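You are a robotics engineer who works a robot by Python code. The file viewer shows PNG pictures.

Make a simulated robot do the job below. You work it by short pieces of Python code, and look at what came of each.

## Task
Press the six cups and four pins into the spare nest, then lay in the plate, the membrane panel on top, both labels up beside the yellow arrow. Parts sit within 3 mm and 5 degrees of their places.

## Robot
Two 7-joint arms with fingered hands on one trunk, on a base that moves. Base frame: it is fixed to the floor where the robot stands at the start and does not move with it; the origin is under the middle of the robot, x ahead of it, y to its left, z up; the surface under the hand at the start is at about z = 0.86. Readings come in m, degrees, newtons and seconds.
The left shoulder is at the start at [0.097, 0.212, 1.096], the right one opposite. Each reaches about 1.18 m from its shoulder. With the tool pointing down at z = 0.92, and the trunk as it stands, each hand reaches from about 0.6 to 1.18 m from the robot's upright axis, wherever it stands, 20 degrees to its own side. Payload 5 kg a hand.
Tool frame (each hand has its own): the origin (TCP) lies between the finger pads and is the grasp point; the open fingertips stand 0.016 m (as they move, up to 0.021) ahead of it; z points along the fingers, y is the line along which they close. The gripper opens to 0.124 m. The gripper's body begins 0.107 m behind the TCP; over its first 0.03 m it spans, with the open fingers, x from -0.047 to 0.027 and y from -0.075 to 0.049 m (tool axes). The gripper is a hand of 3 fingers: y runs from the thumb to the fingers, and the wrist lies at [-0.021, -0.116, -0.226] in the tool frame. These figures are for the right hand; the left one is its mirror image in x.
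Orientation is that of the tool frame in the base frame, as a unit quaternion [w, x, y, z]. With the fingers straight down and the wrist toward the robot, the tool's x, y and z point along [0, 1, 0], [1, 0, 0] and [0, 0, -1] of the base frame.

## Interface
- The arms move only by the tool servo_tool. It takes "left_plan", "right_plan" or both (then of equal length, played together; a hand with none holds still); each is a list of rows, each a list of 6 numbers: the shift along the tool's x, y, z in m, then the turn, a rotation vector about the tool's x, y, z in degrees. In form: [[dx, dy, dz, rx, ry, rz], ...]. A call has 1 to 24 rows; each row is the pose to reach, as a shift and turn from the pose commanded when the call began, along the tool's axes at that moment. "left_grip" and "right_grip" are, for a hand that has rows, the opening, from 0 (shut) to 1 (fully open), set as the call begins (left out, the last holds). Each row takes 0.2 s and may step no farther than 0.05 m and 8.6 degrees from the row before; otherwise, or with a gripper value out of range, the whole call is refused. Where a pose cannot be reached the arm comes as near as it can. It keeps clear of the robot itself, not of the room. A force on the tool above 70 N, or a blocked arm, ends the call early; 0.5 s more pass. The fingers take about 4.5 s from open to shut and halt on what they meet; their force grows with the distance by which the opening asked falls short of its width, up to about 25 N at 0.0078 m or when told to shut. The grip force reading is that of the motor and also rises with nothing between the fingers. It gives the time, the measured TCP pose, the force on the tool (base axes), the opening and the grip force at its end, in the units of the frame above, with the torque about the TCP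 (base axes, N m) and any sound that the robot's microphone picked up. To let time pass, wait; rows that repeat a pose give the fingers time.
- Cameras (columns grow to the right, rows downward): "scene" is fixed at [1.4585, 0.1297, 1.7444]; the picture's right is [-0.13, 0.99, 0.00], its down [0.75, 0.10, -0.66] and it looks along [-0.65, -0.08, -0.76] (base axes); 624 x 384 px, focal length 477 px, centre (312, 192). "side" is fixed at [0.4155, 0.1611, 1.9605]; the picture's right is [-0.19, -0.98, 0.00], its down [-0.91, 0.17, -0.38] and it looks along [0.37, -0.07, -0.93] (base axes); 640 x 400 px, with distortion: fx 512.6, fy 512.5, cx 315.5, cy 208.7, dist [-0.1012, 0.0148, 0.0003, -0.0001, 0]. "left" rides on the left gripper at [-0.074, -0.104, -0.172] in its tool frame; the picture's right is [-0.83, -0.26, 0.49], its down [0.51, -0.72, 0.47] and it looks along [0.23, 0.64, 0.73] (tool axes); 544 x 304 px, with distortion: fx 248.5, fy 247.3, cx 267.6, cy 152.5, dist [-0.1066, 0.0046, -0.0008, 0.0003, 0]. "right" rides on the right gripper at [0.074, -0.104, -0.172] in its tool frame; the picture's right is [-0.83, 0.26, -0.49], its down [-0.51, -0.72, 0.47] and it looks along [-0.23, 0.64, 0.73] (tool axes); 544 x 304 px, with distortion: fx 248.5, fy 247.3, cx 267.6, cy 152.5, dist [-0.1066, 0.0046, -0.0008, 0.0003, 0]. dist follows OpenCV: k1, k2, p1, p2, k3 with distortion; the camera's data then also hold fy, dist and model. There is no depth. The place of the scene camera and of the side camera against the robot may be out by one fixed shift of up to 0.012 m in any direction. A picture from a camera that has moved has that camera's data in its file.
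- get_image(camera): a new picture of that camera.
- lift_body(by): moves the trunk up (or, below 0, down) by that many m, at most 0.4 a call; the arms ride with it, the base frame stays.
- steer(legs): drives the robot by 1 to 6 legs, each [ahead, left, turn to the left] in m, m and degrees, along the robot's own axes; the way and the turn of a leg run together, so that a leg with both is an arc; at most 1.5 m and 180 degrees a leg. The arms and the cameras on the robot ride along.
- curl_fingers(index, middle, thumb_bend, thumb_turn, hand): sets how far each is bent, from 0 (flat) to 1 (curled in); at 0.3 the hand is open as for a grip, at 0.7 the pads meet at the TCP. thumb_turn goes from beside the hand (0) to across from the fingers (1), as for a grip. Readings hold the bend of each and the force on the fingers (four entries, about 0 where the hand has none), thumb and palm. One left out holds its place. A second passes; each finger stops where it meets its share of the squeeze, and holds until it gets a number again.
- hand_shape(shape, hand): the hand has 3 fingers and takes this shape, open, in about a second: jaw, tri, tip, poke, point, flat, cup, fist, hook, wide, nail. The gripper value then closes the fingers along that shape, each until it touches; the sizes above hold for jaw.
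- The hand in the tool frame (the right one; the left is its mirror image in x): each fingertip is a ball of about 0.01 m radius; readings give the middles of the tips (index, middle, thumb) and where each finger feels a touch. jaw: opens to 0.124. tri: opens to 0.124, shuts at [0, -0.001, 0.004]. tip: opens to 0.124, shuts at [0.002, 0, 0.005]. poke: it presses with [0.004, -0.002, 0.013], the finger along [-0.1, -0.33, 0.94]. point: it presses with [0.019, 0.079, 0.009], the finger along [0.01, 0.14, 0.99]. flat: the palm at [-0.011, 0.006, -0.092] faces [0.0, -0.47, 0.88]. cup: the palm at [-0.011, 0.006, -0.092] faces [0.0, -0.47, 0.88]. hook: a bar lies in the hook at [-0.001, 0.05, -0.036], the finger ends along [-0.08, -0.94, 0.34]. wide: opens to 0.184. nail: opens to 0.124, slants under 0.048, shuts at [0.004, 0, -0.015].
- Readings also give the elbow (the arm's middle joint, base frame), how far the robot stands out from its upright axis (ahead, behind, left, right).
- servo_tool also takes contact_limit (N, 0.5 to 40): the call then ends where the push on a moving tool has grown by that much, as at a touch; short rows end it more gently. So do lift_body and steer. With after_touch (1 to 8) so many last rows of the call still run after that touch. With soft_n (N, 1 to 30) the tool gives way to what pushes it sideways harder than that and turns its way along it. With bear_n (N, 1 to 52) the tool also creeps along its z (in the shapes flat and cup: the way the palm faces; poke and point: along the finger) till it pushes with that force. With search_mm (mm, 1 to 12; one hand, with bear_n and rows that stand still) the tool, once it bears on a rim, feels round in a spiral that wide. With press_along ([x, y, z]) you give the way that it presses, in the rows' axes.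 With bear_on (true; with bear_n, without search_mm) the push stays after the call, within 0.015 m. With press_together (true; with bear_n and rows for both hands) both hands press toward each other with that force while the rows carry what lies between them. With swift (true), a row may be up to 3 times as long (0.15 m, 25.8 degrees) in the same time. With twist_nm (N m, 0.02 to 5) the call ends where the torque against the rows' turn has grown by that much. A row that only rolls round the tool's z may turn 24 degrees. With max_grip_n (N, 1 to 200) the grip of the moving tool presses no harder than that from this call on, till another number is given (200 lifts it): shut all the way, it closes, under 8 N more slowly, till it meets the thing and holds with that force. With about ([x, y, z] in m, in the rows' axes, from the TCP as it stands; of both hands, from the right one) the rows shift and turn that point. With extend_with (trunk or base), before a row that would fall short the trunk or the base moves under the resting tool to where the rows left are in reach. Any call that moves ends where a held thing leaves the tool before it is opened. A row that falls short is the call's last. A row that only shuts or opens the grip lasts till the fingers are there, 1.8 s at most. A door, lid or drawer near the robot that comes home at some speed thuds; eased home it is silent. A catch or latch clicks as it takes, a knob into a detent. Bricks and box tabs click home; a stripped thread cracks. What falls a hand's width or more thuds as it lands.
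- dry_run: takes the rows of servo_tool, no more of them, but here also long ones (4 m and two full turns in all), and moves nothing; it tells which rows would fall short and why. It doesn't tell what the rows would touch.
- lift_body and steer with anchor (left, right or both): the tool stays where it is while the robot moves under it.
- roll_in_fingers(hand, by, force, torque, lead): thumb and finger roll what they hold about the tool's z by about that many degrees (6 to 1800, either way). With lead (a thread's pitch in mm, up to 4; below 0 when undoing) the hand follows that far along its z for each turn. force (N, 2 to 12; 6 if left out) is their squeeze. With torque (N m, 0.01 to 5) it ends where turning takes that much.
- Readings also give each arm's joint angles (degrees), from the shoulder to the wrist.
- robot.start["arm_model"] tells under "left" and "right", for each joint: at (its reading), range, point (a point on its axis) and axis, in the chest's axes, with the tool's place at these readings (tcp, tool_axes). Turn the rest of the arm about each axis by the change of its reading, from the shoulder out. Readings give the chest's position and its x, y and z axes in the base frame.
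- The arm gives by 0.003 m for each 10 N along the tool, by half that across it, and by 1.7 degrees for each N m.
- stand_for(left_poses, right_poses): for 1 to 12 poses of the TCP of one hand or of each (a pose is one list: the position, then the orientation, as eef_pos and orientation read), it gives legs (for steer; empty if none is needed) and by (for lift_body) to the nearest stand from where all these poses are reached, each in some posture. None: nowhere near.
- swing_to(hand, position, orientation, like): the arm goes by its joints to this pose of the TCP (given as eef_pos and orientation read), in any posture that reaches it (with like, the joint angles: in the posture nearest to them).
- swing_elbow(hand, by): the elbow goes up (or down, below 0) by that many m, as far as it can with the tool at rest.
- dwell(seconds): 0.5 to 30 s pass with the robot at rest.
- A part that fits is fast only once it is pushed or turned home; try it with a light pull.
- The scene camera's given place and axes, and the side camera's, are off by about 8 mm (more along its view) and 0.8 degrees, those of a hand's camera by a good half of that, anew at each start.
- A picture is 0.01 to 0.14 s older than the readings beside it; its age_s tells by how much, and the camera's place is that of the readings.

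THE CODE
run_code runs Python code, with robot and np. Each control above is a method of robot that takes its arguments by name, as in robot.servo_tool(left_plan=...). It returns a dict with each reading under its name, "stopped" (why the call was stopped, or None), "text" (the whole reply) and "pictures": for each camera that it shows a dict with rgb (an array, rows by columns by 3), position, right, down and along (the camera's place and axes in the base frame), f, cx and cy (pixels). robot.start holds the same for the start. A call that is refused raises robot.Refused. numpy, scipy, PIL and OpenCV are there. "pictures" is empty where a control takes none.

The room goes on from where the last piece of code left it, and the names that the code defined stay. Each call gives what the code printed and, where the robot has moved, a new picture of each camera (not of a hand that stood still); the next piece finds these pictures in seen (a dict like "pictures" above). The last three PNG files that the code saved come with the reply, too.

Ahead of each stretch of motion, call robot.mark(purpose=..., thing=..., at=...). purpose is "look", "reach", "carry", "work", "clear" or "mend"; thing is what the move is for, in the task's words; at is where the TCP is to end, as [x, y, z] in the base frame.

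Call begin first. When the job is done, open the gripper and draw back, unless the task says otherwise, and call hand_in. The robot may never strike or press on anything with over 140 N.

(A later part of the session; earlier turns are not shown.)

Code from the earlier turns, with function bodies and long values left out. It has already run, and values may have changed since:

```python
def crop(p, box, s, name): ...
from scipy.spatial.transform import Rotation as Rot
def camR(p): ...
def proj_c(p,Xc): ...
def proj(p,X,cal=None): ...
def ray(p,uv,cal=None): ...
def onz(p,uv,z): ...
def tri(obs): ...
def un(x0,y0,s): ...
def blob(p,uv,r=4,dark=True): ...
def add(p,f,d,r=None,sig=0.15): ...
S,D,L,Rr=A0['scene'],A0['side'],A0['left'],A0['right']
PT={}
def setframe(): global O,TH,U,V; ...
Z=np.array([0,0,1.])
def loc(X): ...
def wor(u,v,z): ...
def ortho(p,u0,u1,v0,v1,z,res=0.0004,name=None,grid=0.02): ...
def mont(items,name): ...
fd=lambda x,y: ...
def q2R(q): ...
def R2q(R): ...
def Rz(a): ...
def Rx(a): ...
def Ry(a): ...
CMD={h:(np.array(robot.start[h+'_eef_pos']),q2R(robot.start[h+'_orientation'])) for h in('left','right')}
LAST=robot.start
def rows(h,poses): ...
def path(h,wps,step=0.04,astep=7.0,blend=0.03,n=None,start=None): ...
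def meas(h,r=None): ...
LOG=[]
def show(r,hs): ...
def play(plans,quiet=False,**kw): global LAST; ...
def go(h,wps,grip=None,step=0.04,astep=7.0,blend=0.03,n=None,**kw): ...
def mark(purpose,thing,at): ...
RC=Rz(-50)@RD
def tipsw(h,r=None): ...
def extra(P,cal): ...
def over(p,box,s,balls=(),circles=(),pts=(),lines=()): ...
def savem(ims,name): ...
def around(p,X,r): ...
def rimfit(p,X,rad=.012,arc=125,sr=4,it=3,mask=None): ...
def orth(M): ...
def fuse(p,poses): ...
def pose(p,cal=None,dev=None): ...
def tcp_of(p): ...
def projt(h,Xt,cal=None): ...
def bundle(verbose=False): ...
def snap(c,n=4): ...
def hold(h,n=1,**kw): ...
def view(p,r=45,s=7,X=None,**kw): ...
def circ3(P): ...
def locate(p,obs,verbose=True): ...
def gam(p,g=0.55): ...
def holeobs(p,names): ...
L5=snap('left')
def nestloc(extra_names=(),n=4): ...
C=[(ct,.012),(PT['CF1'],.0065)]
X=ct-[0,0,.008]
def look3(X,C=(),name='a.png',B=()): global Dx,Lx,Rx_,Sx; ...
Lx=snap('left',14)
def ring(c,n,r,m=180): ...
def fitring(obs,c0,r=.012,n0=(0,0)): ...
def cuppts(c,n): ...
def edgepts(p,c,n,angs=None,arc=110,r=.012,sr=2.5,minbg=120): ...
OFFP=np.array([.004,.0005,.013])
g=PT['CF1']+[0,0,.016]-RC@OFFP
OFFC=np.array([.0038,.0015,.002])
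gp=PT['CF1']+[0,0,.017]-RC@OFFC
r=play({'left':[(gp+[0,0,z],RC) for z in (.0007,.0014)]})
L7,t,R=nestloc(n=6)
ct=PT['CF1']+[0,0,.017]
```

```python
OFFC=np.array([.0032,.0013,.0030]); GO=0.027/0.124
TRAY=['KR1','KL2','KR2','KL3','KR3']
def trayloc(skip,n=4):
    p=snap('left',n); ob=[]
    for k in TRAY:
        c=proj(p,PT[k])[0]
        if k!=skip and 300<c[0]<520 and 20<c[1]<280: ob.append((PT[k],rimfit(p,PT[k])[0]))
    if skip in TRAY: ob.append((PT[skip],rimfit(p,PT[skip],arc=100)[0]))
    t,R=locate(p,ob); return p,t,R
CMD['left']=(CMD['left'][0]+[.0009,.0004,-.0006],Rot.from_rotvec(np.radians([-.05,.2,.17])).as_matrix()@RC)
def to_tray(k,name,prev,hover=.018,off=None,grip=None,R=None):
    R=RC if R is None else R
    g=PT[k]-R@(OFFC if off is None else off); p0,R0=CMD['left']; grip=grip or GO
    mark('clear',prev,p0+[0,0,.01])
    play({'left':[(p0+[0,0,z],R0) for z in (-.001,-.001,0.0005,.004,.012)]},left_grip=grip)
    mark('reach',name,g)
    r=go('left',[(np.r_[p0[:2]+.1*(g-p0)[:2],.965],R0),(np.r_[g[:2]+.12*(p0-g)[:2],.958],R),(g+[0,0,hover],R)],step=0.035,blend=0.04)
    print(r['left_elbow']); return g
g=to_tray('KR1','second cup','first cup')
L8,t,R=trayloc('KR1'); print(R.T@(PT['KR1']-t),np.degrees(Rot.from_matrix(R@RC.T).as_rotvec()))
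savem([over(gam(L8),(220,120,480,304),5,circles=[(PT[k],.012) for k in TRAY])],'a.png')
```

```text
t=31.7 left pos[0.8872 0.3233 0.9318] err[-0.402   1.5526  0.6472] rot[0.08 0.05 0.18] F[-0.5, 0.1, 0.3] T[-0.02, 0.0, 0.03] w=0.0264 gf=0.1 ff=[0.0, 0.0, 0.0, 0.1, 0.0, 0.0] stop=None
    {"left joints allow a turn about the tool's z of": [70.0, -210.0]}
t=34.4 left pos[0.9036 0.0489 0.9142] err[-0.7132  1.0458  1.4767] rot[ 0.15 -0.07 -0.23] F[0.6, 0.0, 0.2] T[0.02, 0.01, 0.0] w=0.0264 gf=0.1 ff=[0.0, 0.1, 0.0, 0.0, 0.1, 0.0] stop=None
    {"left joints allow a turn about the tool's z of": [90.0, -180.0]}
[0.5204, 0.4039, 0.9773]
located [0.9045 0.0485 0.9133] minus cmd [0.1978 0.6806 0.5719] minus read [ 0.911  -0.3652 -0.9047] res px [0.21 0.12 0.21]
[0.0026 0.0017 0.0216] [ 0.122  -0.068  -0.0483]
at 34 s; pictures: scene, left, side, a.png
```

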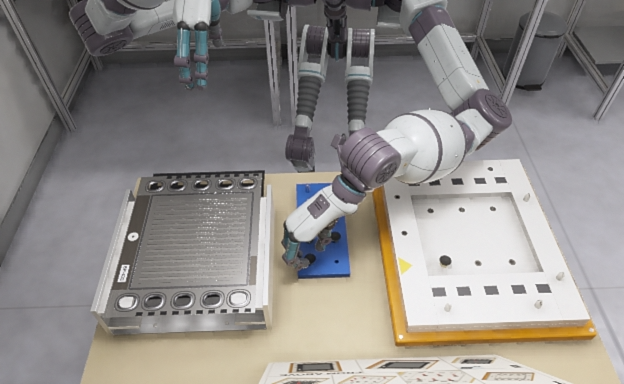

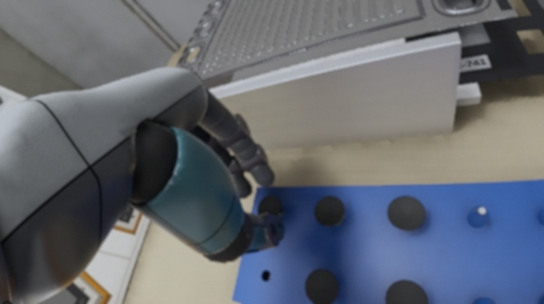

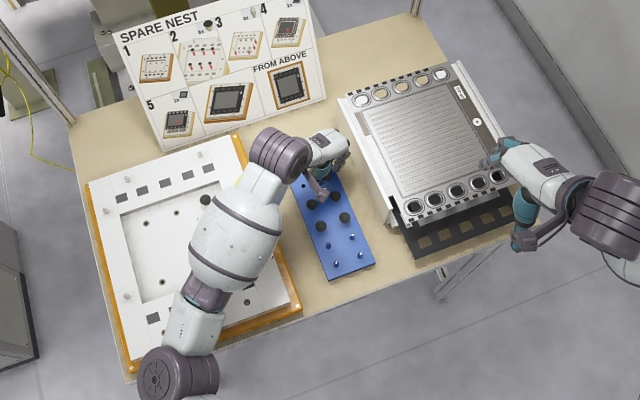

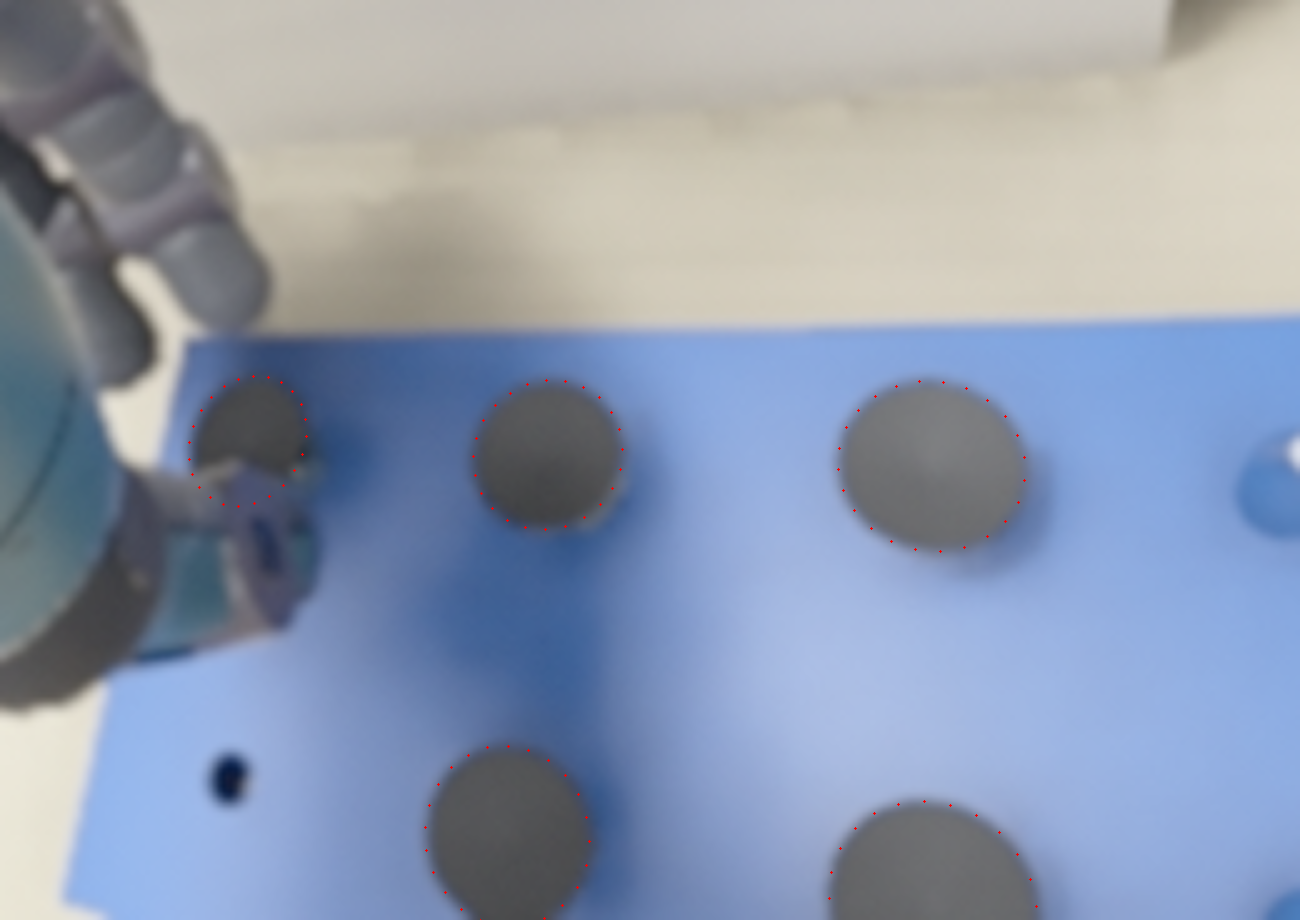

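```python
def sync(t,k=0.8): CMD['left']=(CMD['left'][0]+k*(t-CMD['left'][0]),CMD['left'][1])
def tc():
    T=LAST.get('left_touch')
    if T and all(x is not None for x in T[:3]):
        c,r_,n=circ3(T); print('   touch circle',c*1000,round(r_*1000,1),'tilt',np.round(np.degrees(n[:2]),1),'tips',LAST['left_fingertips']); return c,n
sync(t)
r=play({'left':[(g+[0,0,z],RC) for z in (.013,.007,.002,0)]})
r=hold('left',1,left_grip=0.0,max_grip_n=10); tc()
L9,t,R=trayloc(None); print(R.T@(PT['KR1']-t))
```

```text
t=35.6 left pos[0.9045 0.0481 0.8949] err[0.1868 0.2458 0.1767] rot[ 0.15 -0.07 -0.23] F[-1.0, 0.2, 0.9] T[0.0, 0.0, 0.01] w=0.0264 gf=0.0 ff=[0.0, 0.1, 0.1, 0.0, 0.0, 0.0] stop=None
    {"left joints allow a turn about the tool's z of": [90.0, -180.0]}
t=36.9 left pos[0.9044 0.0485 0.8948] err[0.0868 0.6458 0.0767] rot[ 0.15 -0.07 -0.23] F[0.3, 0.9, 0.8] T[0.0, -0.01, 0.01] w=0.0161 gf=9.6 ff=[3.6, 2.8, 0.0, 0.1, 7.4, 0.0] stop=None
    {'left_mean force': [-0.25, 0.29, 0.33], 'left_touch': [[-0.0049, 0.0105, 0.0012], [0.0128, 0.0113, 0.0021], [0.0013, -0.0093, 0.002]], 'right_mean force': [0.07, -0.08, -0.07], "left joints allow a turn about the tool's z of": [90.0, -180.0]}
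   touch circle [4.3172 2.5265 1.8712] 12.2 tilt [ 3.  -1.4] tips [[-0.0098, 0.0163, 0.0048], [0.0155, 0.018, 0.0053], [-0.0005, -0.0175, 0.0028]]
located [0.9042 0.0487 0.8936] minus cmd [-0.0676  0.8167 -1.0855] minus read [-0.1544  0.1709 -1.1621] res px [0.13 0.09]
[0.0027 0.002  0.0019]
at 37 s; pictures: scene, left, side
```

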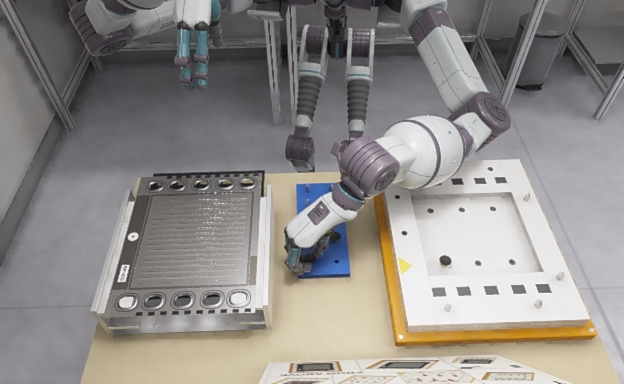

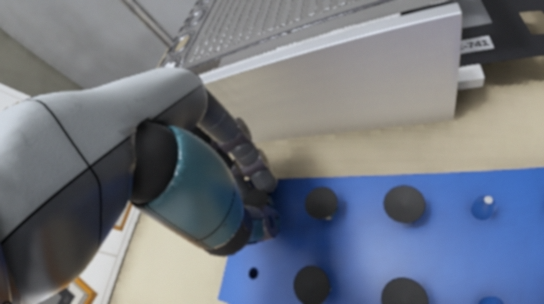

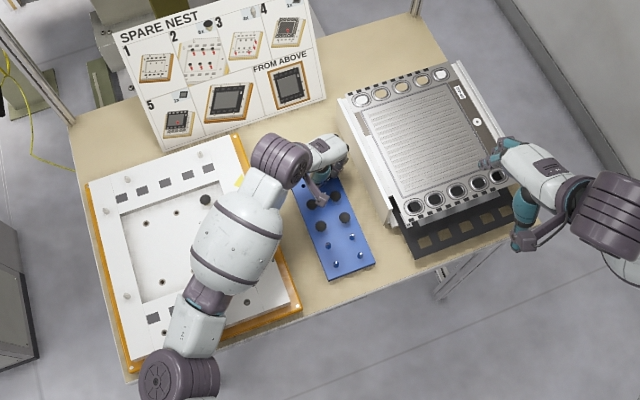

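```python
def carry(k,name,hz=.017,off=None,hover=.013,R=None):
    R=RC if R is None else R
    tg=PT[k]+[0,0,hz]-R@(np.array([.004,.002,0]) if off is None else off); p0,R0=CMD['left']
    mark('carry',name,tg)
    up=[(p0+[0,0,z],R0) for z in (.003,.009,.018)]
    pl=up+path('left',[(np.r_[p0[:2]+.08*(tg-p0)[:2],.975],R0),(np.r_[tg[:2]+.05*(p0-tg)[:2],.978],R),(tg+[0,0,hover],R)],step=.03,blend=.035,start=up[-1])
    r=play({'left':pl}); print(r['left_elbow']); return tg
tg=carry('CF2','second cup'); c1,n1=tc()
USED=['CF1','CF2']
X=PT['CF2']+[0,0,.02]
t,R=meas('left'); t,R=look3(X,[(t+R@c1+[0,0,.0023],.012),(t+R@c1-[0,0,.0148],.009),(PT['CF2'],.0065)]); print(R.T@(PT['CF2']-t))
```

```text
t=41.1 left pos[0.8747 0.3911 0.9294] err[0.6666 0.4527 0.0992] rot[-0.01  0.36 -0.23] F[-0.6, 0.8, 0.5] T[0.01, -0.04, 0.01] w=0.0138 gf=6.9 ff=[3.4, 3.1, 0.0, 0.0, 4.6, 0.0] stop=None
    {'left_touch': [[-0.0034, 0.0102, 0.0019], [0.0123, 0.0107, 0.0032], [0.001, -0.0081, 0.0016]], "left joints allow a turn about the tool's z of": [70.0, -210.0]}
[0.4099, 0.5621, 0.9905]
   touch circle [4.7262 2.4661 2.2849] 11.2 tilt [4.7 2.1] tips [[-0.0077, 0.0142, 0.0048], [0.0163, 0.0171, 0.0046], [-0.0006, -0.017, 0.0031]]
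located [0.8741 0.3902 0.9293] minus cmd [ 0.0815 -0.4664  0.0177] minus read [-0.5851 -0.9191 -0.0815] res px [0.06 0.18 0.1  0.15]
  features ['CN1', 'CN2', 'PRf', 'PRn']
[0.0044 0.0016 0.03  ]
at 41 s; pictures: scene, left, side, a.png
```

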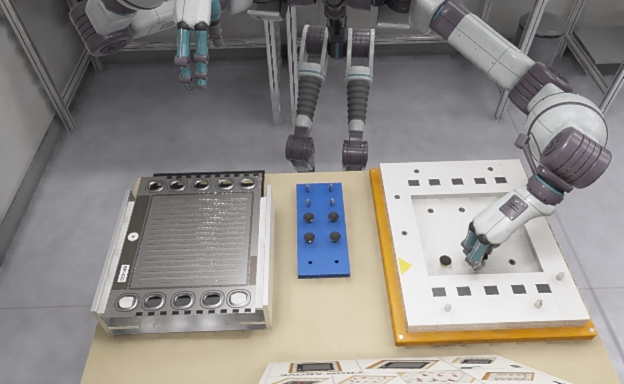

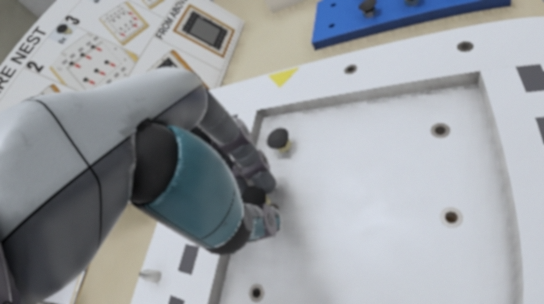

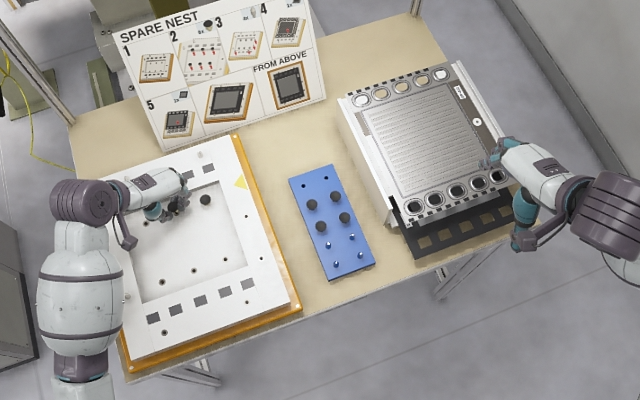

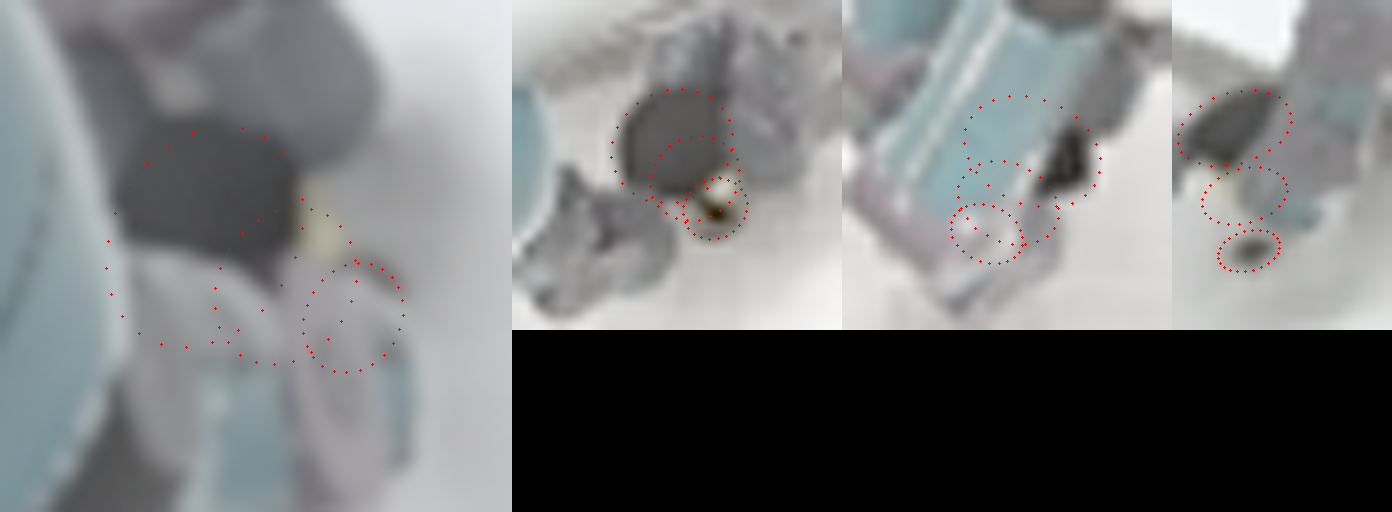

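```python
def aim(k,c,tilt,h=.0148):
    nt=np.r_[np.sin(np.radians(tilt)),-1]; nt/=np.linalg.norm(nt)
    Rn=Rot.align_vectors([Z],[RC@nt])[0].as_matrix()@RC
    return PT[k]+[0,0,h]-Rn@np.array(c),Rn
sync(t)
seat,Rn=aim('CF2',[.0046,.0025,.0023],[3.5,1])
mark('work','second cup',seat)
def keep(seat,Rn):
    p=meas('left')[0]; CMD['left']=(np.r_[seat[:2],p[2]],Rn)
r=play({'left':[(seat+[0,0,z],Rn) for z in (.012,.010,.008,.0065,.005,.0035,.002,.0005,-.001)]},contact_limit=3)
if r['stopped']: keep(seat,Rn)
tc(); t,R=look3(X,[(PT['CF2']+[0,0,.017],.012),(PT['CF2'],.0065)]); print(R.T@(PT['CF2']-t),(t-seat)*1000)
```

```text
t=43.0 left pos[0.8731 0.3907 0.9219] err[-0.0287  0.1106  6.8277] rot[-0.15  0.02 -0.23] F[0.6, -0.6, -0.2] T[-0.01, 0.02, 0.03] w=0.0145 gf=9.2 ff=[2.4, 3.4, 0.1, 0.0, 5.3, 0.0] stop=stopped in row 7 (left hand): the force on the tool changed by as much as was asked; the commanded pose now lies on the row's line, as far along as the tool got
    {'left_touch': [[-0.0023, 0.0098, -0.0002], [0.0109, 0.0098, 0.0011], [0.0038, -0.0068, -0.0012]], "left joints allow a turn about the tool's z of": [130.0, -210.0], 'stopped in row 7 (left hand)': "the force on the tool changed by as much as was asked; the commanded pose now lies on the row's line, as far along as the tool got"}
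   touch circle [ 4.3658  2.7997 -0.2186] 9.7 tilt [5.6 5.5] tips [[-0.0088, 0.0132, 0.0037], [0.0159, 0.015, 0.0036], [-0.0012, -0.0143, 0.0017]]
located [0.8724 0.3899 0.9221] minus cmd [-0.7488 -0.7048  0.2046] minus read [-0.7201 -0.8154  0.2046] res px [0.05 0.06 0.05 0.17]
  features ['CN1', 'CN2', 'PRf', 'PRn']
[0.0044 0.002  0.0231] [-0.7488 -0.7048  6.0323]
at 43 s; pictures: scene, left, side, a.png
```

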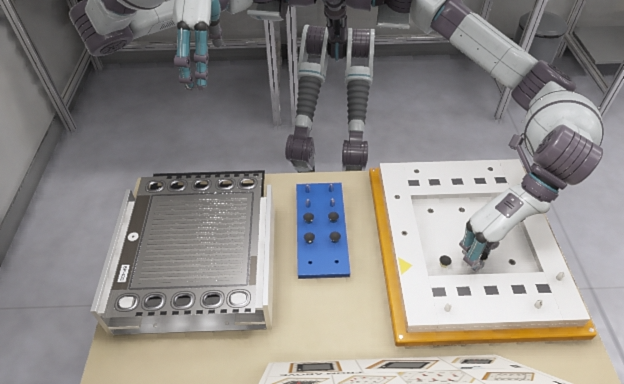

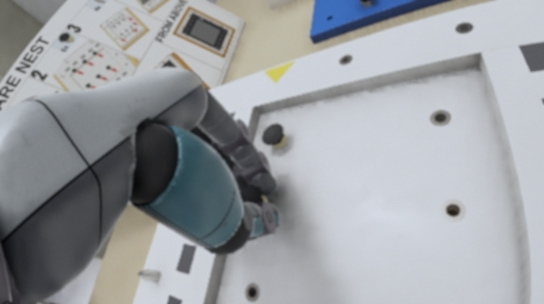

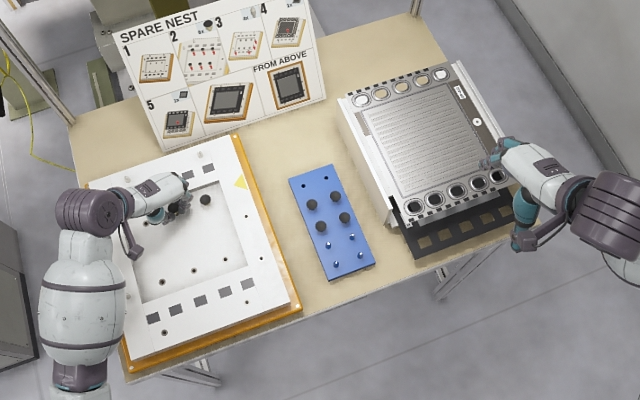

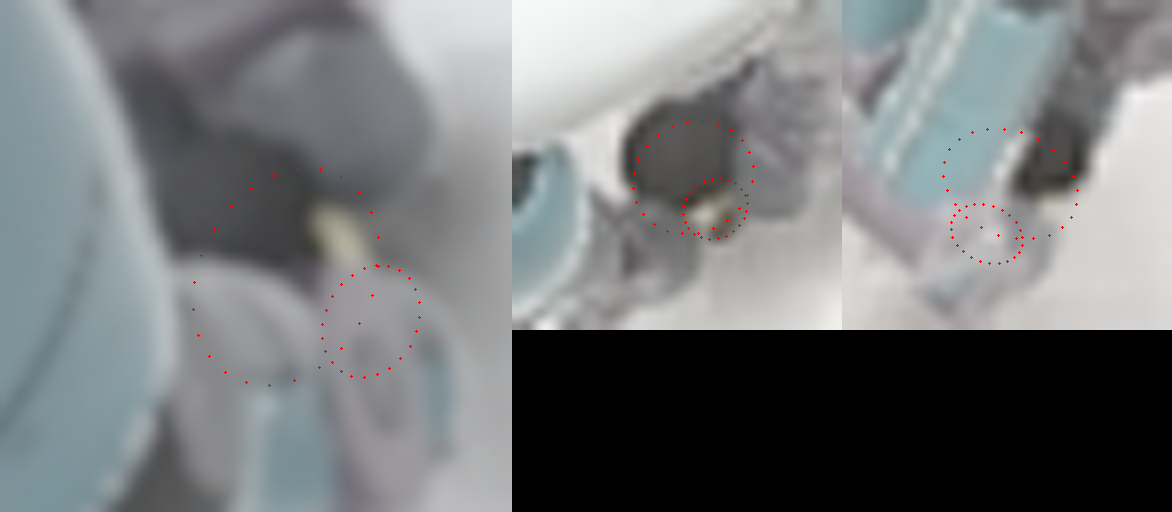

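```python
Dx=snap('side',16); Sx=snap('scene',16); Rx_=snap('right',16); Lx['f32']=snap('left',16)['f32']
for k in('position','right','down','along','dev'): Rx_[k]=Rr[k]
H=PT['CF2']; hh=.009
C=[(H+[0,0,.017+hh],.012),(H+[0,0,hh],.0085),(H,.0065),(H,.0035)]
X=H+[0,0,.015]
savem([view(gam(Dx),11,30,X=X),view(gam(Dx),11,30,X=X,circles=C)],'a.png')
savem([view(gam(Sx),11,30,X=X,circles=C),over(gam(Rx_),(0,15,22,40),28,circles=C)],'b.png')
savem([view(gam(Lx),28,13,X=X,circles=C),view(gam(Lx),28,11,X=PT['CF1']+[0,0,.01],circles=[(PT['CF1']+[0,0,.017],.012),(PT['CF1'],.0085)])],'c.png')
```

```text
at 43 s; pictures: a.png, b.png, c.png
```

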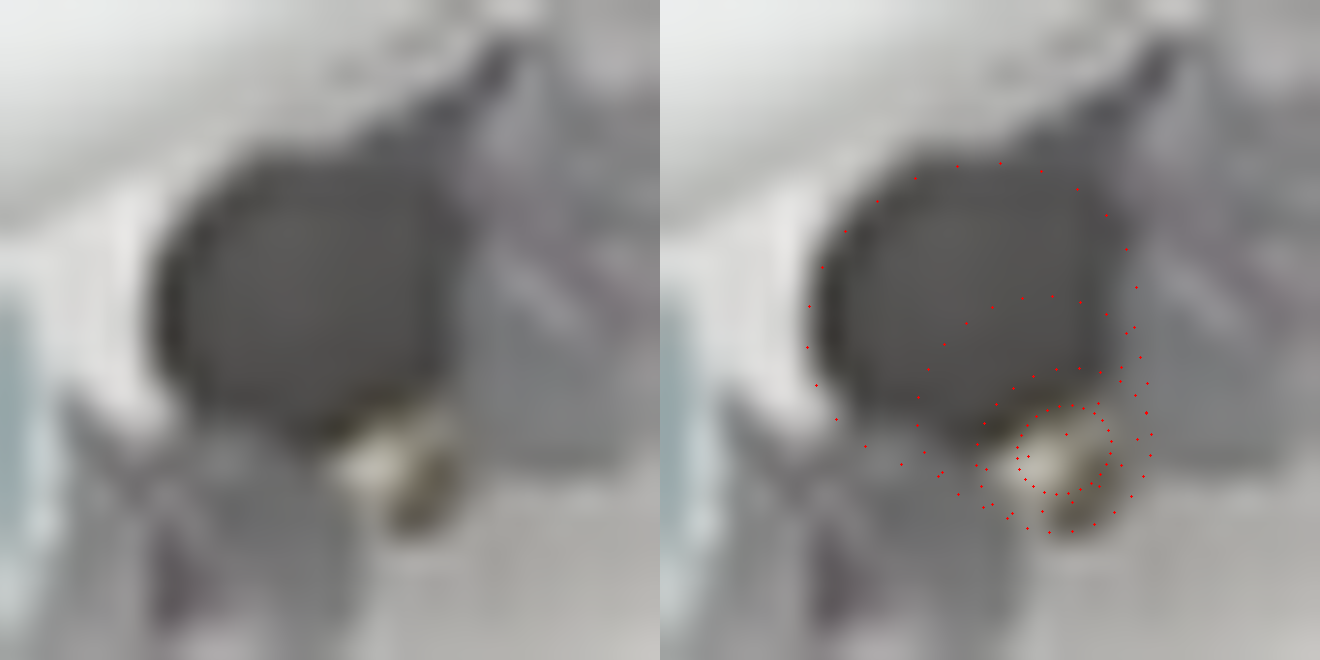

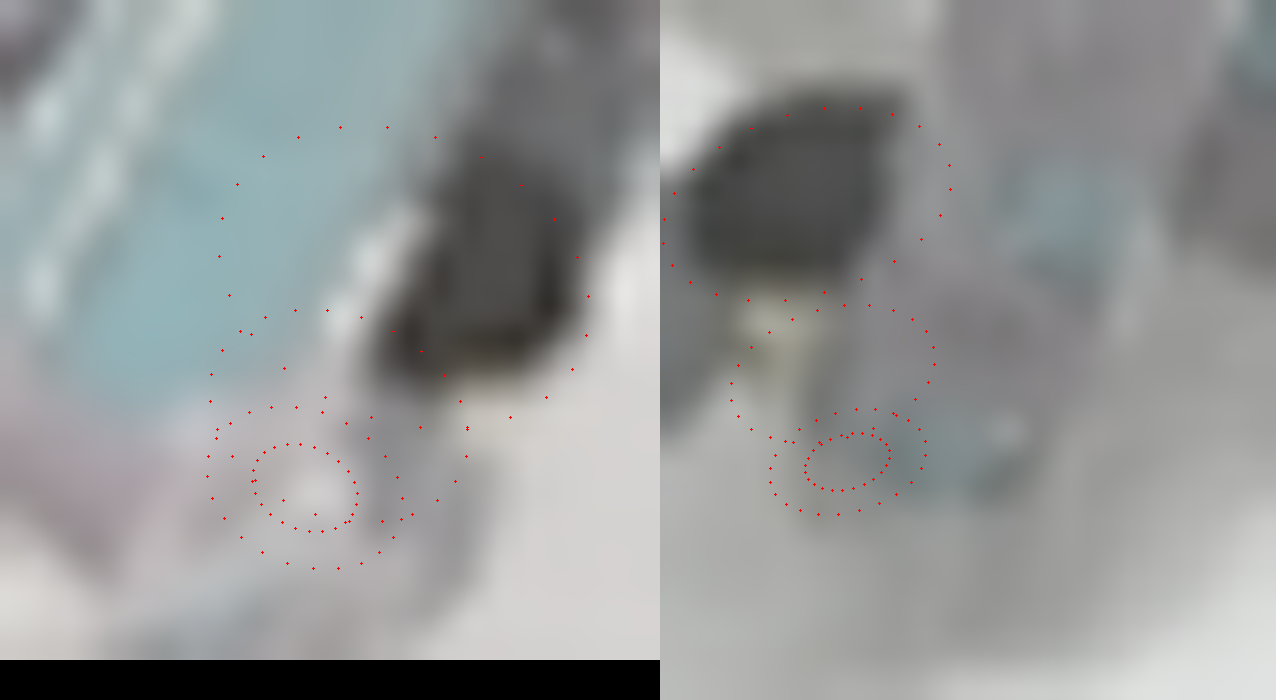

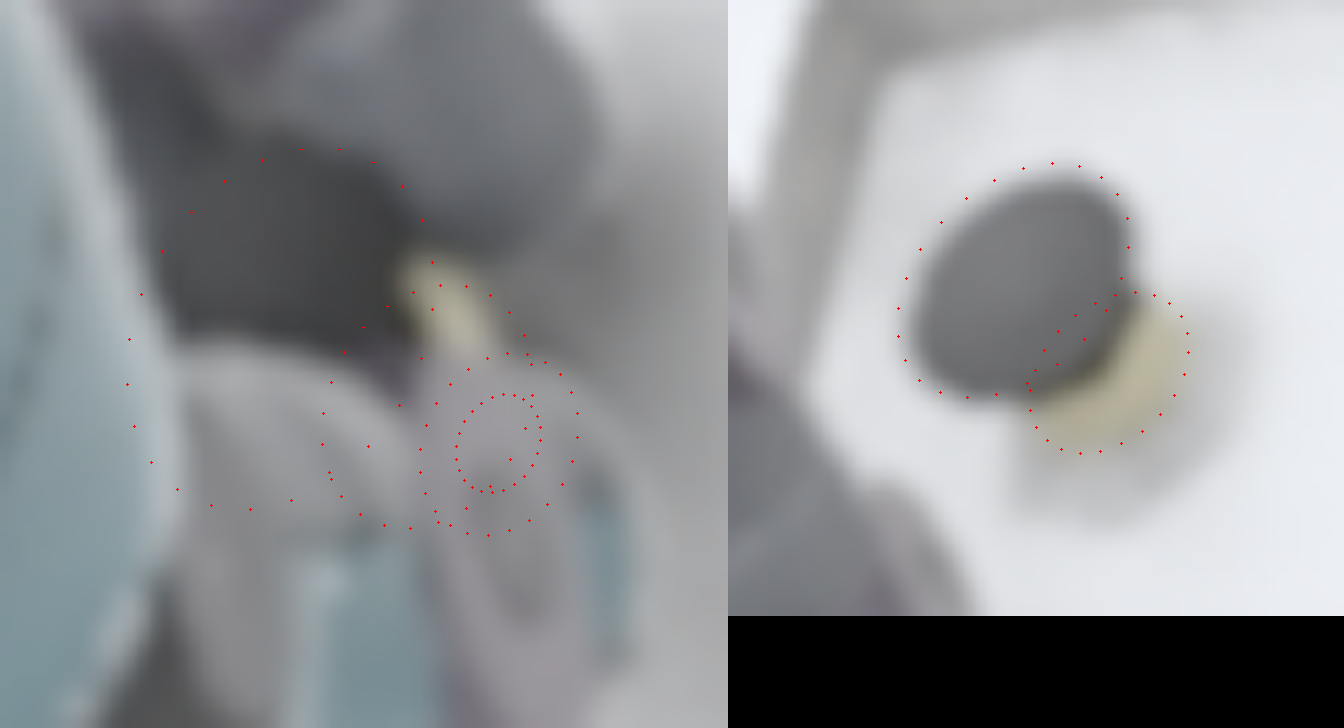

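```python
r=hold('left',2,bear_n=3,search_mm=3)
tc(); X=H+[0,0,.012]; t,R=look3(X,[(H+[0,0,.016],.012),(H,.0085)]); print(R.T@(H-t),(t-seat)*1000)
```

```text
t=60.7 left pos[0.8719 0.3885 0.9148] err[-1.2287 -2.0894 -7.1   ] rot[ 0.4  1.2 -0.2] F[-1.1, 2.6, 3.8] T[0.03, 0.03, 0.0] w=0.0066 gf=10.0 ff=[4.3, 8.8, 0.0, 0.1, 9.8, 0.0] stop=None
    {'left_mean force': [-0.46, -0.12, 1.65], 'left_touch': [[-0.0025, 0.0087, 0.0019], [0.0118, 0.0099, 0.0028], [0.0038, -0.0081, 0.0029]], 'right_mean force': [0.01, 0.02, 0.02], "left joints allow a turn about the tool's z of": [120.0, -210.0], 'the left tool went since the first touch': [0.0003, -0.0021, -0.0031]}
   touch circle [5.2412 2.0361 2.6419] 10.2 tilt [ 3.8 -2. ] tips [[-0.0086, 0.0093, 0.0043], [0.0161, 0.0151, 0.0055], [-0.0001, -0.0134, 0.0027]]
located [0.8728 0.3877 0.9152] minus cmd [ 0.8694 -0.77    0.4163] minus read [ 0.8694 -0.77    0.4163] res px [0.12 0.06 0.07 0.15]
  features ['CN1', 'CN2', 'PRf', 'PRn']
[0.0061 0.0005 0.0162] [-0.3593 -2.8594 -0.8561]
at 61 s; pictures: scene, left, side, a.png
```

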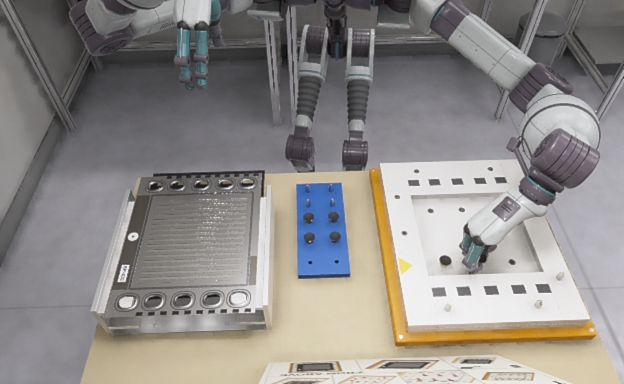

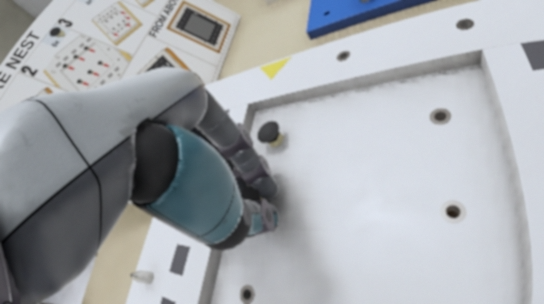

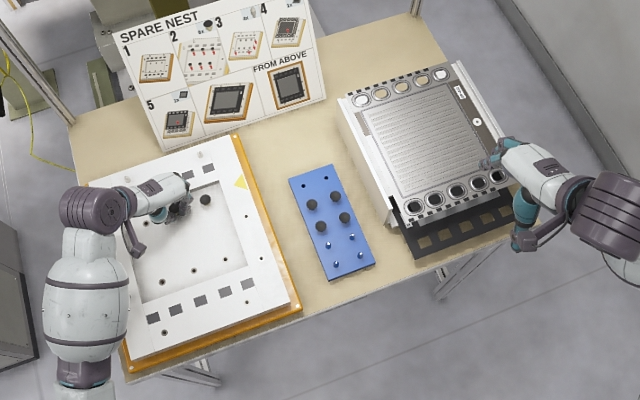

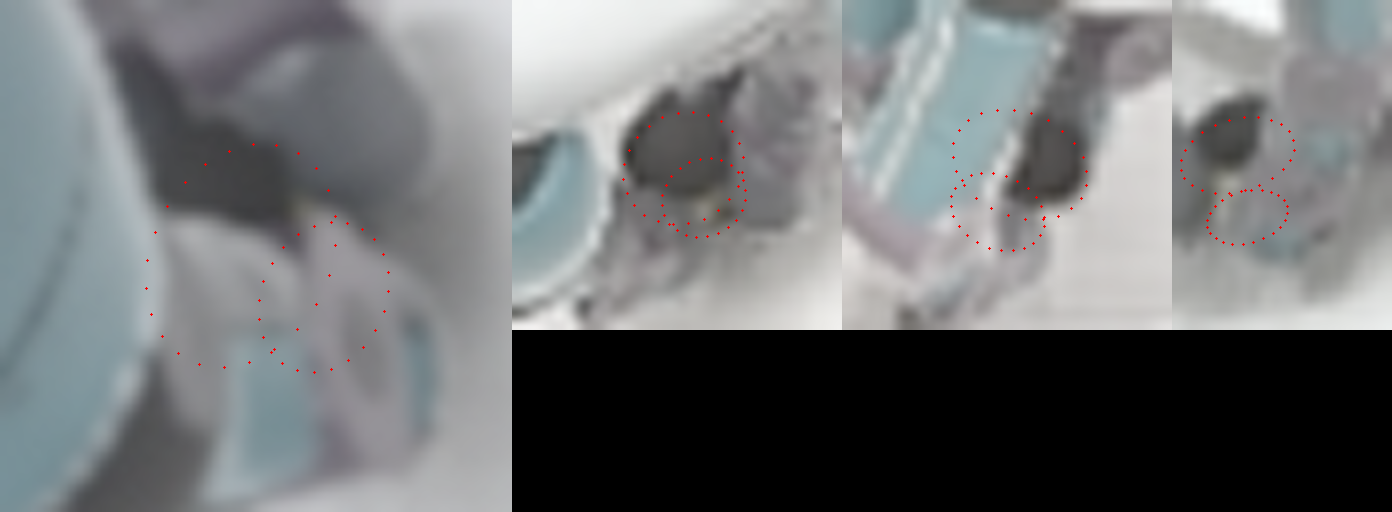

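```python
def release_above(k,name,z=.039,off=(.005,.002),R0=None):
    H=PT[k]; p0,Rc=CMD['left']; c=H-RC@np.r_[off,0]; z0=p0[2]-H[2]
    mark('work',name,H+[0,0,.03])
    pl=[(c+[0,0,z0+dz],Rc) for dz in (.001,.002,.003,.004)]
    pl+=path('left',[(c+[0,0,z],RC)],n=3,start=pl[-1])
    return play({'left':pl},left_grip=GO)
r=release_above('CF2','second cup')
t,R=look3(X,[(H+[0,0,.016],.012),(H,.0085)])
def cupfit(H,h0=.02):
    c,n=H+[0,0,h0],Z.copy()
    for it in range(3):
        obs=[(p,edgepts(p,c,n,sr=(5 if it==0 else 4) if p is Lx else 2.5,minbg=90 if p is Lx else 120)) for p in (Lx,Dx,Sx)]
        c,n,e=fitring(obs,c,n0=n[:2])
    print('cup top',(c-H)*1000,n,round(np.degrees(np.arccos(n[2])),1),[len(o[1]) for o in obs],np.std(e)); return c,n
c2,n2=cupfit(H)
```

```text
t=62.4 left pos[0.8726 0.3892 0.9386] err[-0.6674 -0.8045  0.2992] rot[ 0.04 -0.11 -0.38] F[0.5, -0.5, 0.3] T[-0.01, 0.04, -0.02] w=0.0281 gf=0.1 ff=[0.1, 0.1, 0.1, 0.0, 0.1, 0.1] stop=None
    {"left joints allow a turn about the tool's z of": [70.0, -210.0]}
located [0.8738 0.3883 0.9379] minus cmd [ 0.5145 -1.7533 -0.399 ] minus read [ 1.1819 -0.9489 -0.6982] res px [0.07 0.14 0.11 0.19]
  features ['CN1', 'CN2', 'PRf', 'PRn']
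cup top [ 0.5328 -0.8161 16.7111] [ 0.0568 -0.0584  0.9967] 4.7 [21, 21, 14] 0.11788119664022002
at 62 s; pictures: scene, left, side, a.png
```

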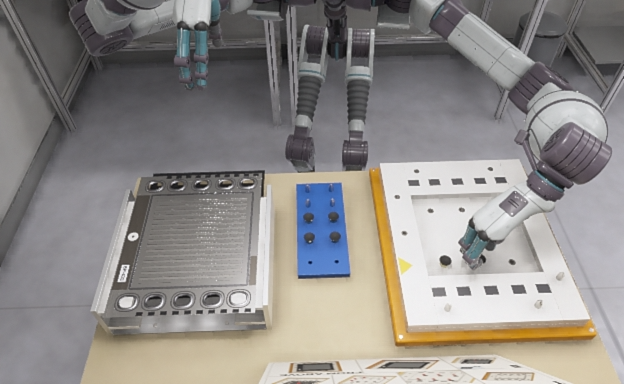

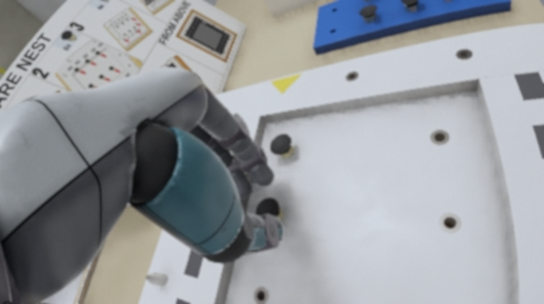

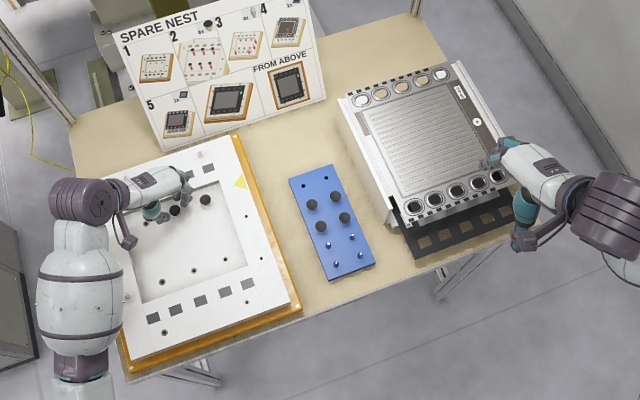

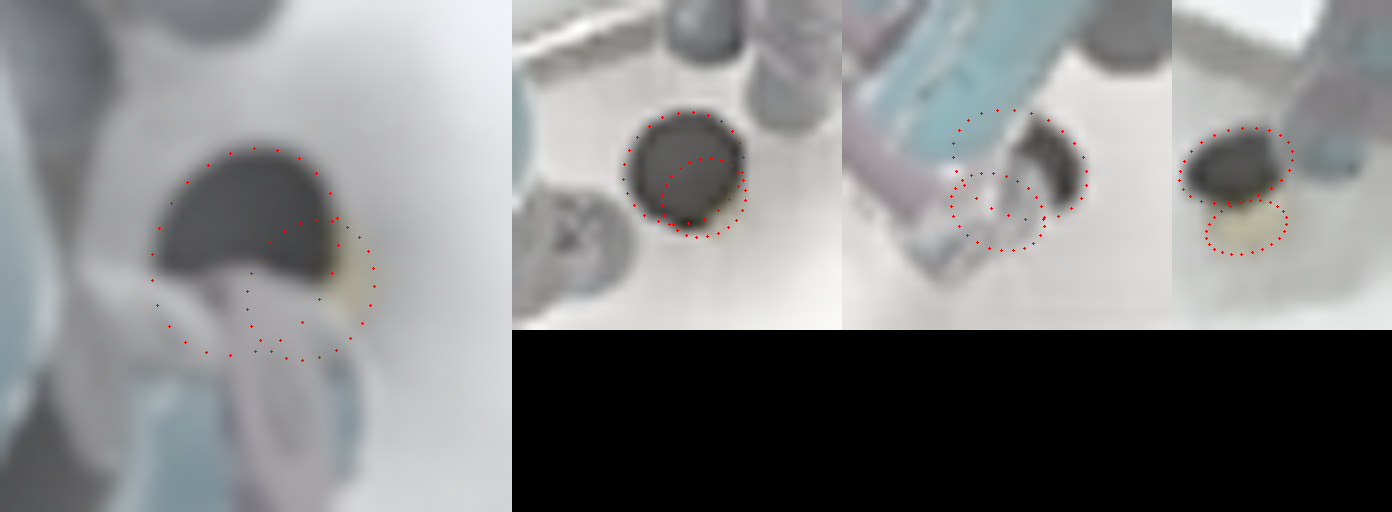

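```python
def press_cup(k,name,depth=.0045):
    H=PT[k]; g=H+[0,0,.030]-RC@np.array([-.004,.0025,0]); p0=CMD['left'][0].copy()
    mark('work',name,g)
    a=g+[0,0,.006]
    pl=[(p0+(a-p0)*s,RC) for s in (.1,.25,.45,.65,.85,1)]+[(g+[0,0,z],RC) for z in (.0045,.003,.001,-.001,-.003,-depth)]
    r=play({'left':pl},left_grip=0.0,max_grip_n=15)
    p,t,R=nestloc(); print('   TCP over floor',(t-H)[2]*1000); return r
def pull_cup(k,name):
    H=PT[k]; gp=H+[0,0,.0195]-RC@np.array([.0035,.0015,0]); p0=CMD['left'][0].copy(); p0[2]=H[2]+.030
    mark('work',name,gp)
    pl=[(p0+[0,0,.001],RC),(p0+[0,0,.003],RC)]+[(np.r_[(p0+(gp-p0)*s)[:2],H[2]+z],RC) for s,z in ((.3,.034),(.7,.033),(1,.031),(1,.028),(1,.024),(1,.021),(1,.0195))]
    play({'left':pl},left_grip=0.025/0.124)
    hold('left',1,left_grip=0.0,max_grip_n=9); tc()
    return play({'left':[(gp+[0,0,z],RC) for z in (.0008,.0016)]})
sync(t,.6)
r=press_cup('CF2','second cup')
if 'snap' in str(r.get('heard')): pull_cup('CF2','second cup')
```

```text
t=66.1 left pos[0.8799 0.3959 0.93  ] err[ 0.0596 -0.2726  5.1992] rot[-0.21 -0.44 -0.23] F[3.0, -0.5, 11.2] T[-0.16, 0.04, 0.02] w=0.0 gf=3.0 ff=[13.6, 0.0, 0.0, 0.0, 0.1, 0.0] stop=None
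    {'left_touch': [[-0.0122, 0.0052, 0.0144], None, None], "left joints allow a turn about the tool's z of": [70.0, -210.0], 'heard': 'snap'}
located [0.8804 0.3954 0.9297] minus cmd [ 0.5583 -0.7335  4.8633] minus read [ 0.4987 -0.4609 -0.3359] res px [0.19 0.27 0.05 0.11]
  features ['CN1', 'CN2', 'PRf', 'PRn']
   TCP over floor 30.36334634907678
t=68.1 left pos[0.8753 0.3916 0.9198] err[0.5621 1.0144 0.9992] rot[-0.07 -0.15 -0.38] F[0.1, -0.1, -0.3] T[-0.01, 0.03, 0.0] w=0.0257 gf=0.0 ff=[0.0, 0.1, 0.1, 0.1, 0.0, 0.0] stop=None
    {"left joints allow a turn about the tool's z of": [70.0, -220.0]}
t=69.3 left pos[0.8754 0.3915 0.9195] err[0.6621 0.9144 0.6992] rot[-0.07 -0.15 -0.38] F[0.9, 0.0, -0.6] T[0.01, 0.0, -0.02] w=0.0196 gf=6.9 ff=[3.3, 1.6, 0.0, 0.1, 4.7, 0.0] stop=None
    {'left_mean force': [0.14, -0.37, 0.08], 'left_touch': [[-0.0037, 0.0126, 0.0046], [0.0112, 0.0108, 0.0046], [0.0006, -0.011, 0.0041]], 'right_mean force': [-0.07, -0.07, 0.02], "left joints allow a turn about the tool's z of": [70.0, -220.0]}
   touch circle [2.5228 1.5415 4.3767] 12.7 tilt [0.1 1.2] tips [[-0.0083, 0.0181, 0.005], [0.0159, 0.0179, 0.0036], [0.0001, -0.0201, 0.0024]]
t=70.1 left pos[0.8759 0.391  0.9195] err[ 1.1621  0.4144 -0.9008] rot[ 0.04 -0.11 -0.38] F[0.7, -1.3, -0.2] T[0.0, 0.06, -0.05] w=0.0167 gf=8.3 ff=[3.8, 1.6, 0.0, 0.0, 5.5, 0.1] stop=None
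    {'left_touch': [[-0.0047, 0.012, 0.0054], [0.0109, 0.0112, 0.0061], [0.0007, -0.0116, 0.0048]], "left joints allow a turn about the tool's z of": [70.0, -220.0]}
at 70 s; pictures: scene, left, side
```

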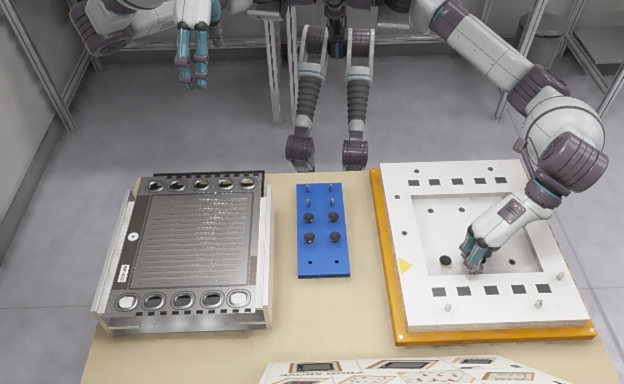

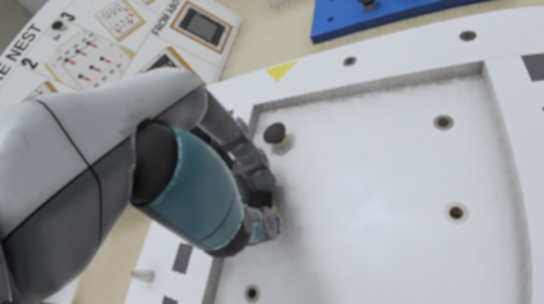

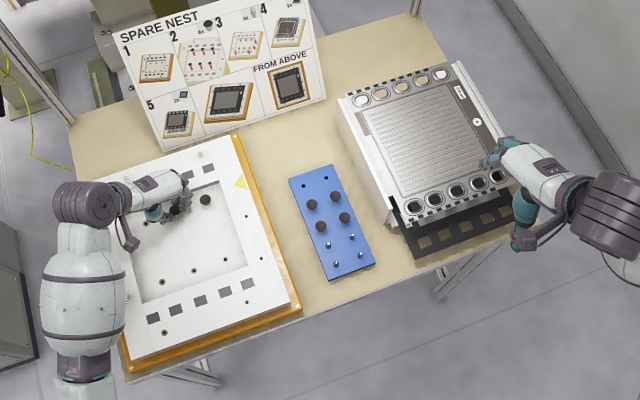

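```python
p0=CMD['left'][0].copy()
r=play({'left':[(p0+[0,0,.0015],RC)]}); tc()
p,t,R=nestloc(); print((t-H)*1000)
```

```text
t=70.5 left pos[0.8759 0.3914 0.9189] err[ 1.1621  0.8144 -3.0008] rot[ 0.04 -0.11 -0.38] F[0.2, -1.4, -3.1] T[0.02, -0.02, -0.01] w=0.0153 gf=8.7 ff=[4.8, 2.3, 0.0, 0.1, 5.9, 0.1] stop=None
    {'left_touch': [[-0.0042, 0.0115, 0.0064], [0.01, 0.011, 0.0058], [0.0004, -0.0109, 0.0059]], "left joints allow a turn about the tool's z of": [70.0, -220.0]}
   touch circle [2.5415 1.216  5.9771] 12.3 tilt [-2.4  0.8] tips [[-0.0077, 0.0176, 0.0045], [0.0152, 0.017, 0.0055], [0.0001, -0.0201, 0.0024]]
located [0.8759 0.39   0.9202] minus cmd [ 1.1611 -0.5737 -1.715 ] minus read [-0.0011 -1.388   1.2857] res px [0.15 0.18 0.14 0.05]
  features ['CN1', 'CN2', 'PRf', 'PRn']
[-2.4843 -1.6743 20.885 ]
at 71 s; pictures: scene, side
```

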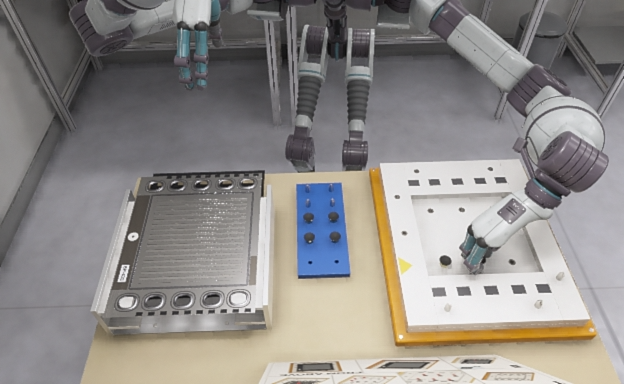

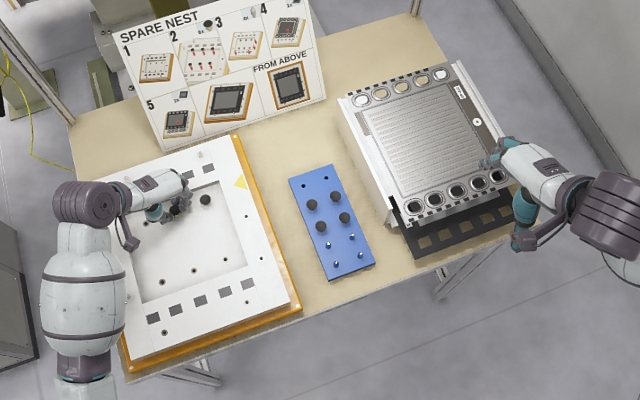

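```python
TRAY=['KL2','KR2','KL3','KR3']
OFFC=np.array([.0045,.0020,.0030])
def trayloc(skip=None,n=4):
    p=snap('left',n); ob=[]
    for k in TRAY:
        c=proj(p,PT[k])[0]
        if k!=skip and 300<c[0]<520 and 20<c[1]<290: ob.append((PT[k],rimfit(p,PT[k],arc=125 if c[1]<275 else 90)[0]))
    if skip in TRAY: ob.append((PT[skip],rimfit(p,PT[skip],arc=100)[0]))
    t,R=locate(p,ob) if ob else tcp_of(p); return p,t,R
g=to_tray('KR2','third cup','second cup')
L8,t,R=trayloc('KR2'); print(R.T@(PT['KR2']-t),np.degrees(Rot.from_matrix(R@RC.T).as_rotvec()))
sync(t)
r=play({'left':[(g+[0,0,z],RC) for z in (.013,.007,.002,0)]})
r=hold('left',1,left_grip=0.0,max_grip_n=10); tc()
TRAY.remove('KR2')
L9,t,R=trayloc(None); stem=R.T@(PT['KR2']-[0,0,.024]-t); print(stem)
```

```text
t=72.7 left pos[0.8767 0.3913 0.933 ] err[ 1.9621  0.7144 -0.9008] rot[ 0.08 -0.22 -0.38] F[0.1, -0.1, 0.9] T[-0.02, -0.02, -0.03] w=0.0261 gf=0.0 ff=[0.1, 0.0, 0.1, 0.1, 0.0, 0.0] stop=None
    {"left joints allow a turn about the tool's z of": [70.0, -210.0]}
t=75.8 left pos[0.8491 0.0385 0.9107] err[ 0.3253  0.2825 -2.0299] rot[ 0.08 -0.22 -0.38] F[0.7, 0.2, 0.3] T[-0.01, 0.02, 0.03] w=0.0262 gf=0.1 ff=[0.0, 0.0, 0.0, 0.1, 0.0, 0.1] stop=None
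    {"left joints allow a turn about the tool's z of": [150.0, -180.0]}
[0.504, 0.4253, 0.9596]
located [0.8491 0.0386 0.9113] minus cmd [ 0.3448  0.4014 -1.419 ] minus read [0.0195 0.1189 0.6109] res px [0.19 0.16 0.24]
[0.0039 0.002  0.0196] [ 0.065  -0.1944 -0.1558]
t=76.8 left pos[0.8487 0.039  0.895 ] err[-0.0747  0.7825  0.2701] rot[-0.07 -0.15 -0.38] F[-0.1, 0.3, -0.5] T[-0.04, 0.02, -0.01] w=0.0262 gf=0.1 ff=[0.0, 0.0, 0.1, 0.0, 0.1, 0.0] stop=None
    {"left joints allow a turn about the tool's z of": [160.0, -180.0]}
t=78.1 left pos[0.8493 0.0396 0.8951] err[0.5253 1.3825 0.3701] rot[ 0.04 -0.11 -0.23] F[-1.2, 1.5, -0.5] T[0.05, 0.01, 0.01] w=0.0158 gf=10.5 ff=[4.6, 2.7, 0.0, 0.1, 9.2, 0.0] stop=None
    {'left_mean force': [-0.35, 0.79, 0.17], 'left_touch': [[-0.0041, 0.0085, 0.0004], [0.0114, 0.0109, 0.0011], [0.0006, -0.0112, 0.0031]], 'right_mean force': [-0.02, -0.03, 0.05], "left joints allow a turn about the tool's z of": [160.0, -180.0]}
   touch circle [5.0491 0.3042 1.9838] 12.4 tilt [ 3.6 -6.9] tips [[-0.0085, 0.0146, 0.0056], [0.016, 0.0169, 0.0032], [-0.0001, -0.0188, 0.0034]]
located [0.8489 0.0395 0.8942] minus cmd [ 0.1082  1.3221 -0.5329] minus read [-0.4171 -0.0604 -0.903 ] res px [0.08 0.15]
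[0.0035 0.003  0.0265]
at 78 s; pictures: scene, left, side
```

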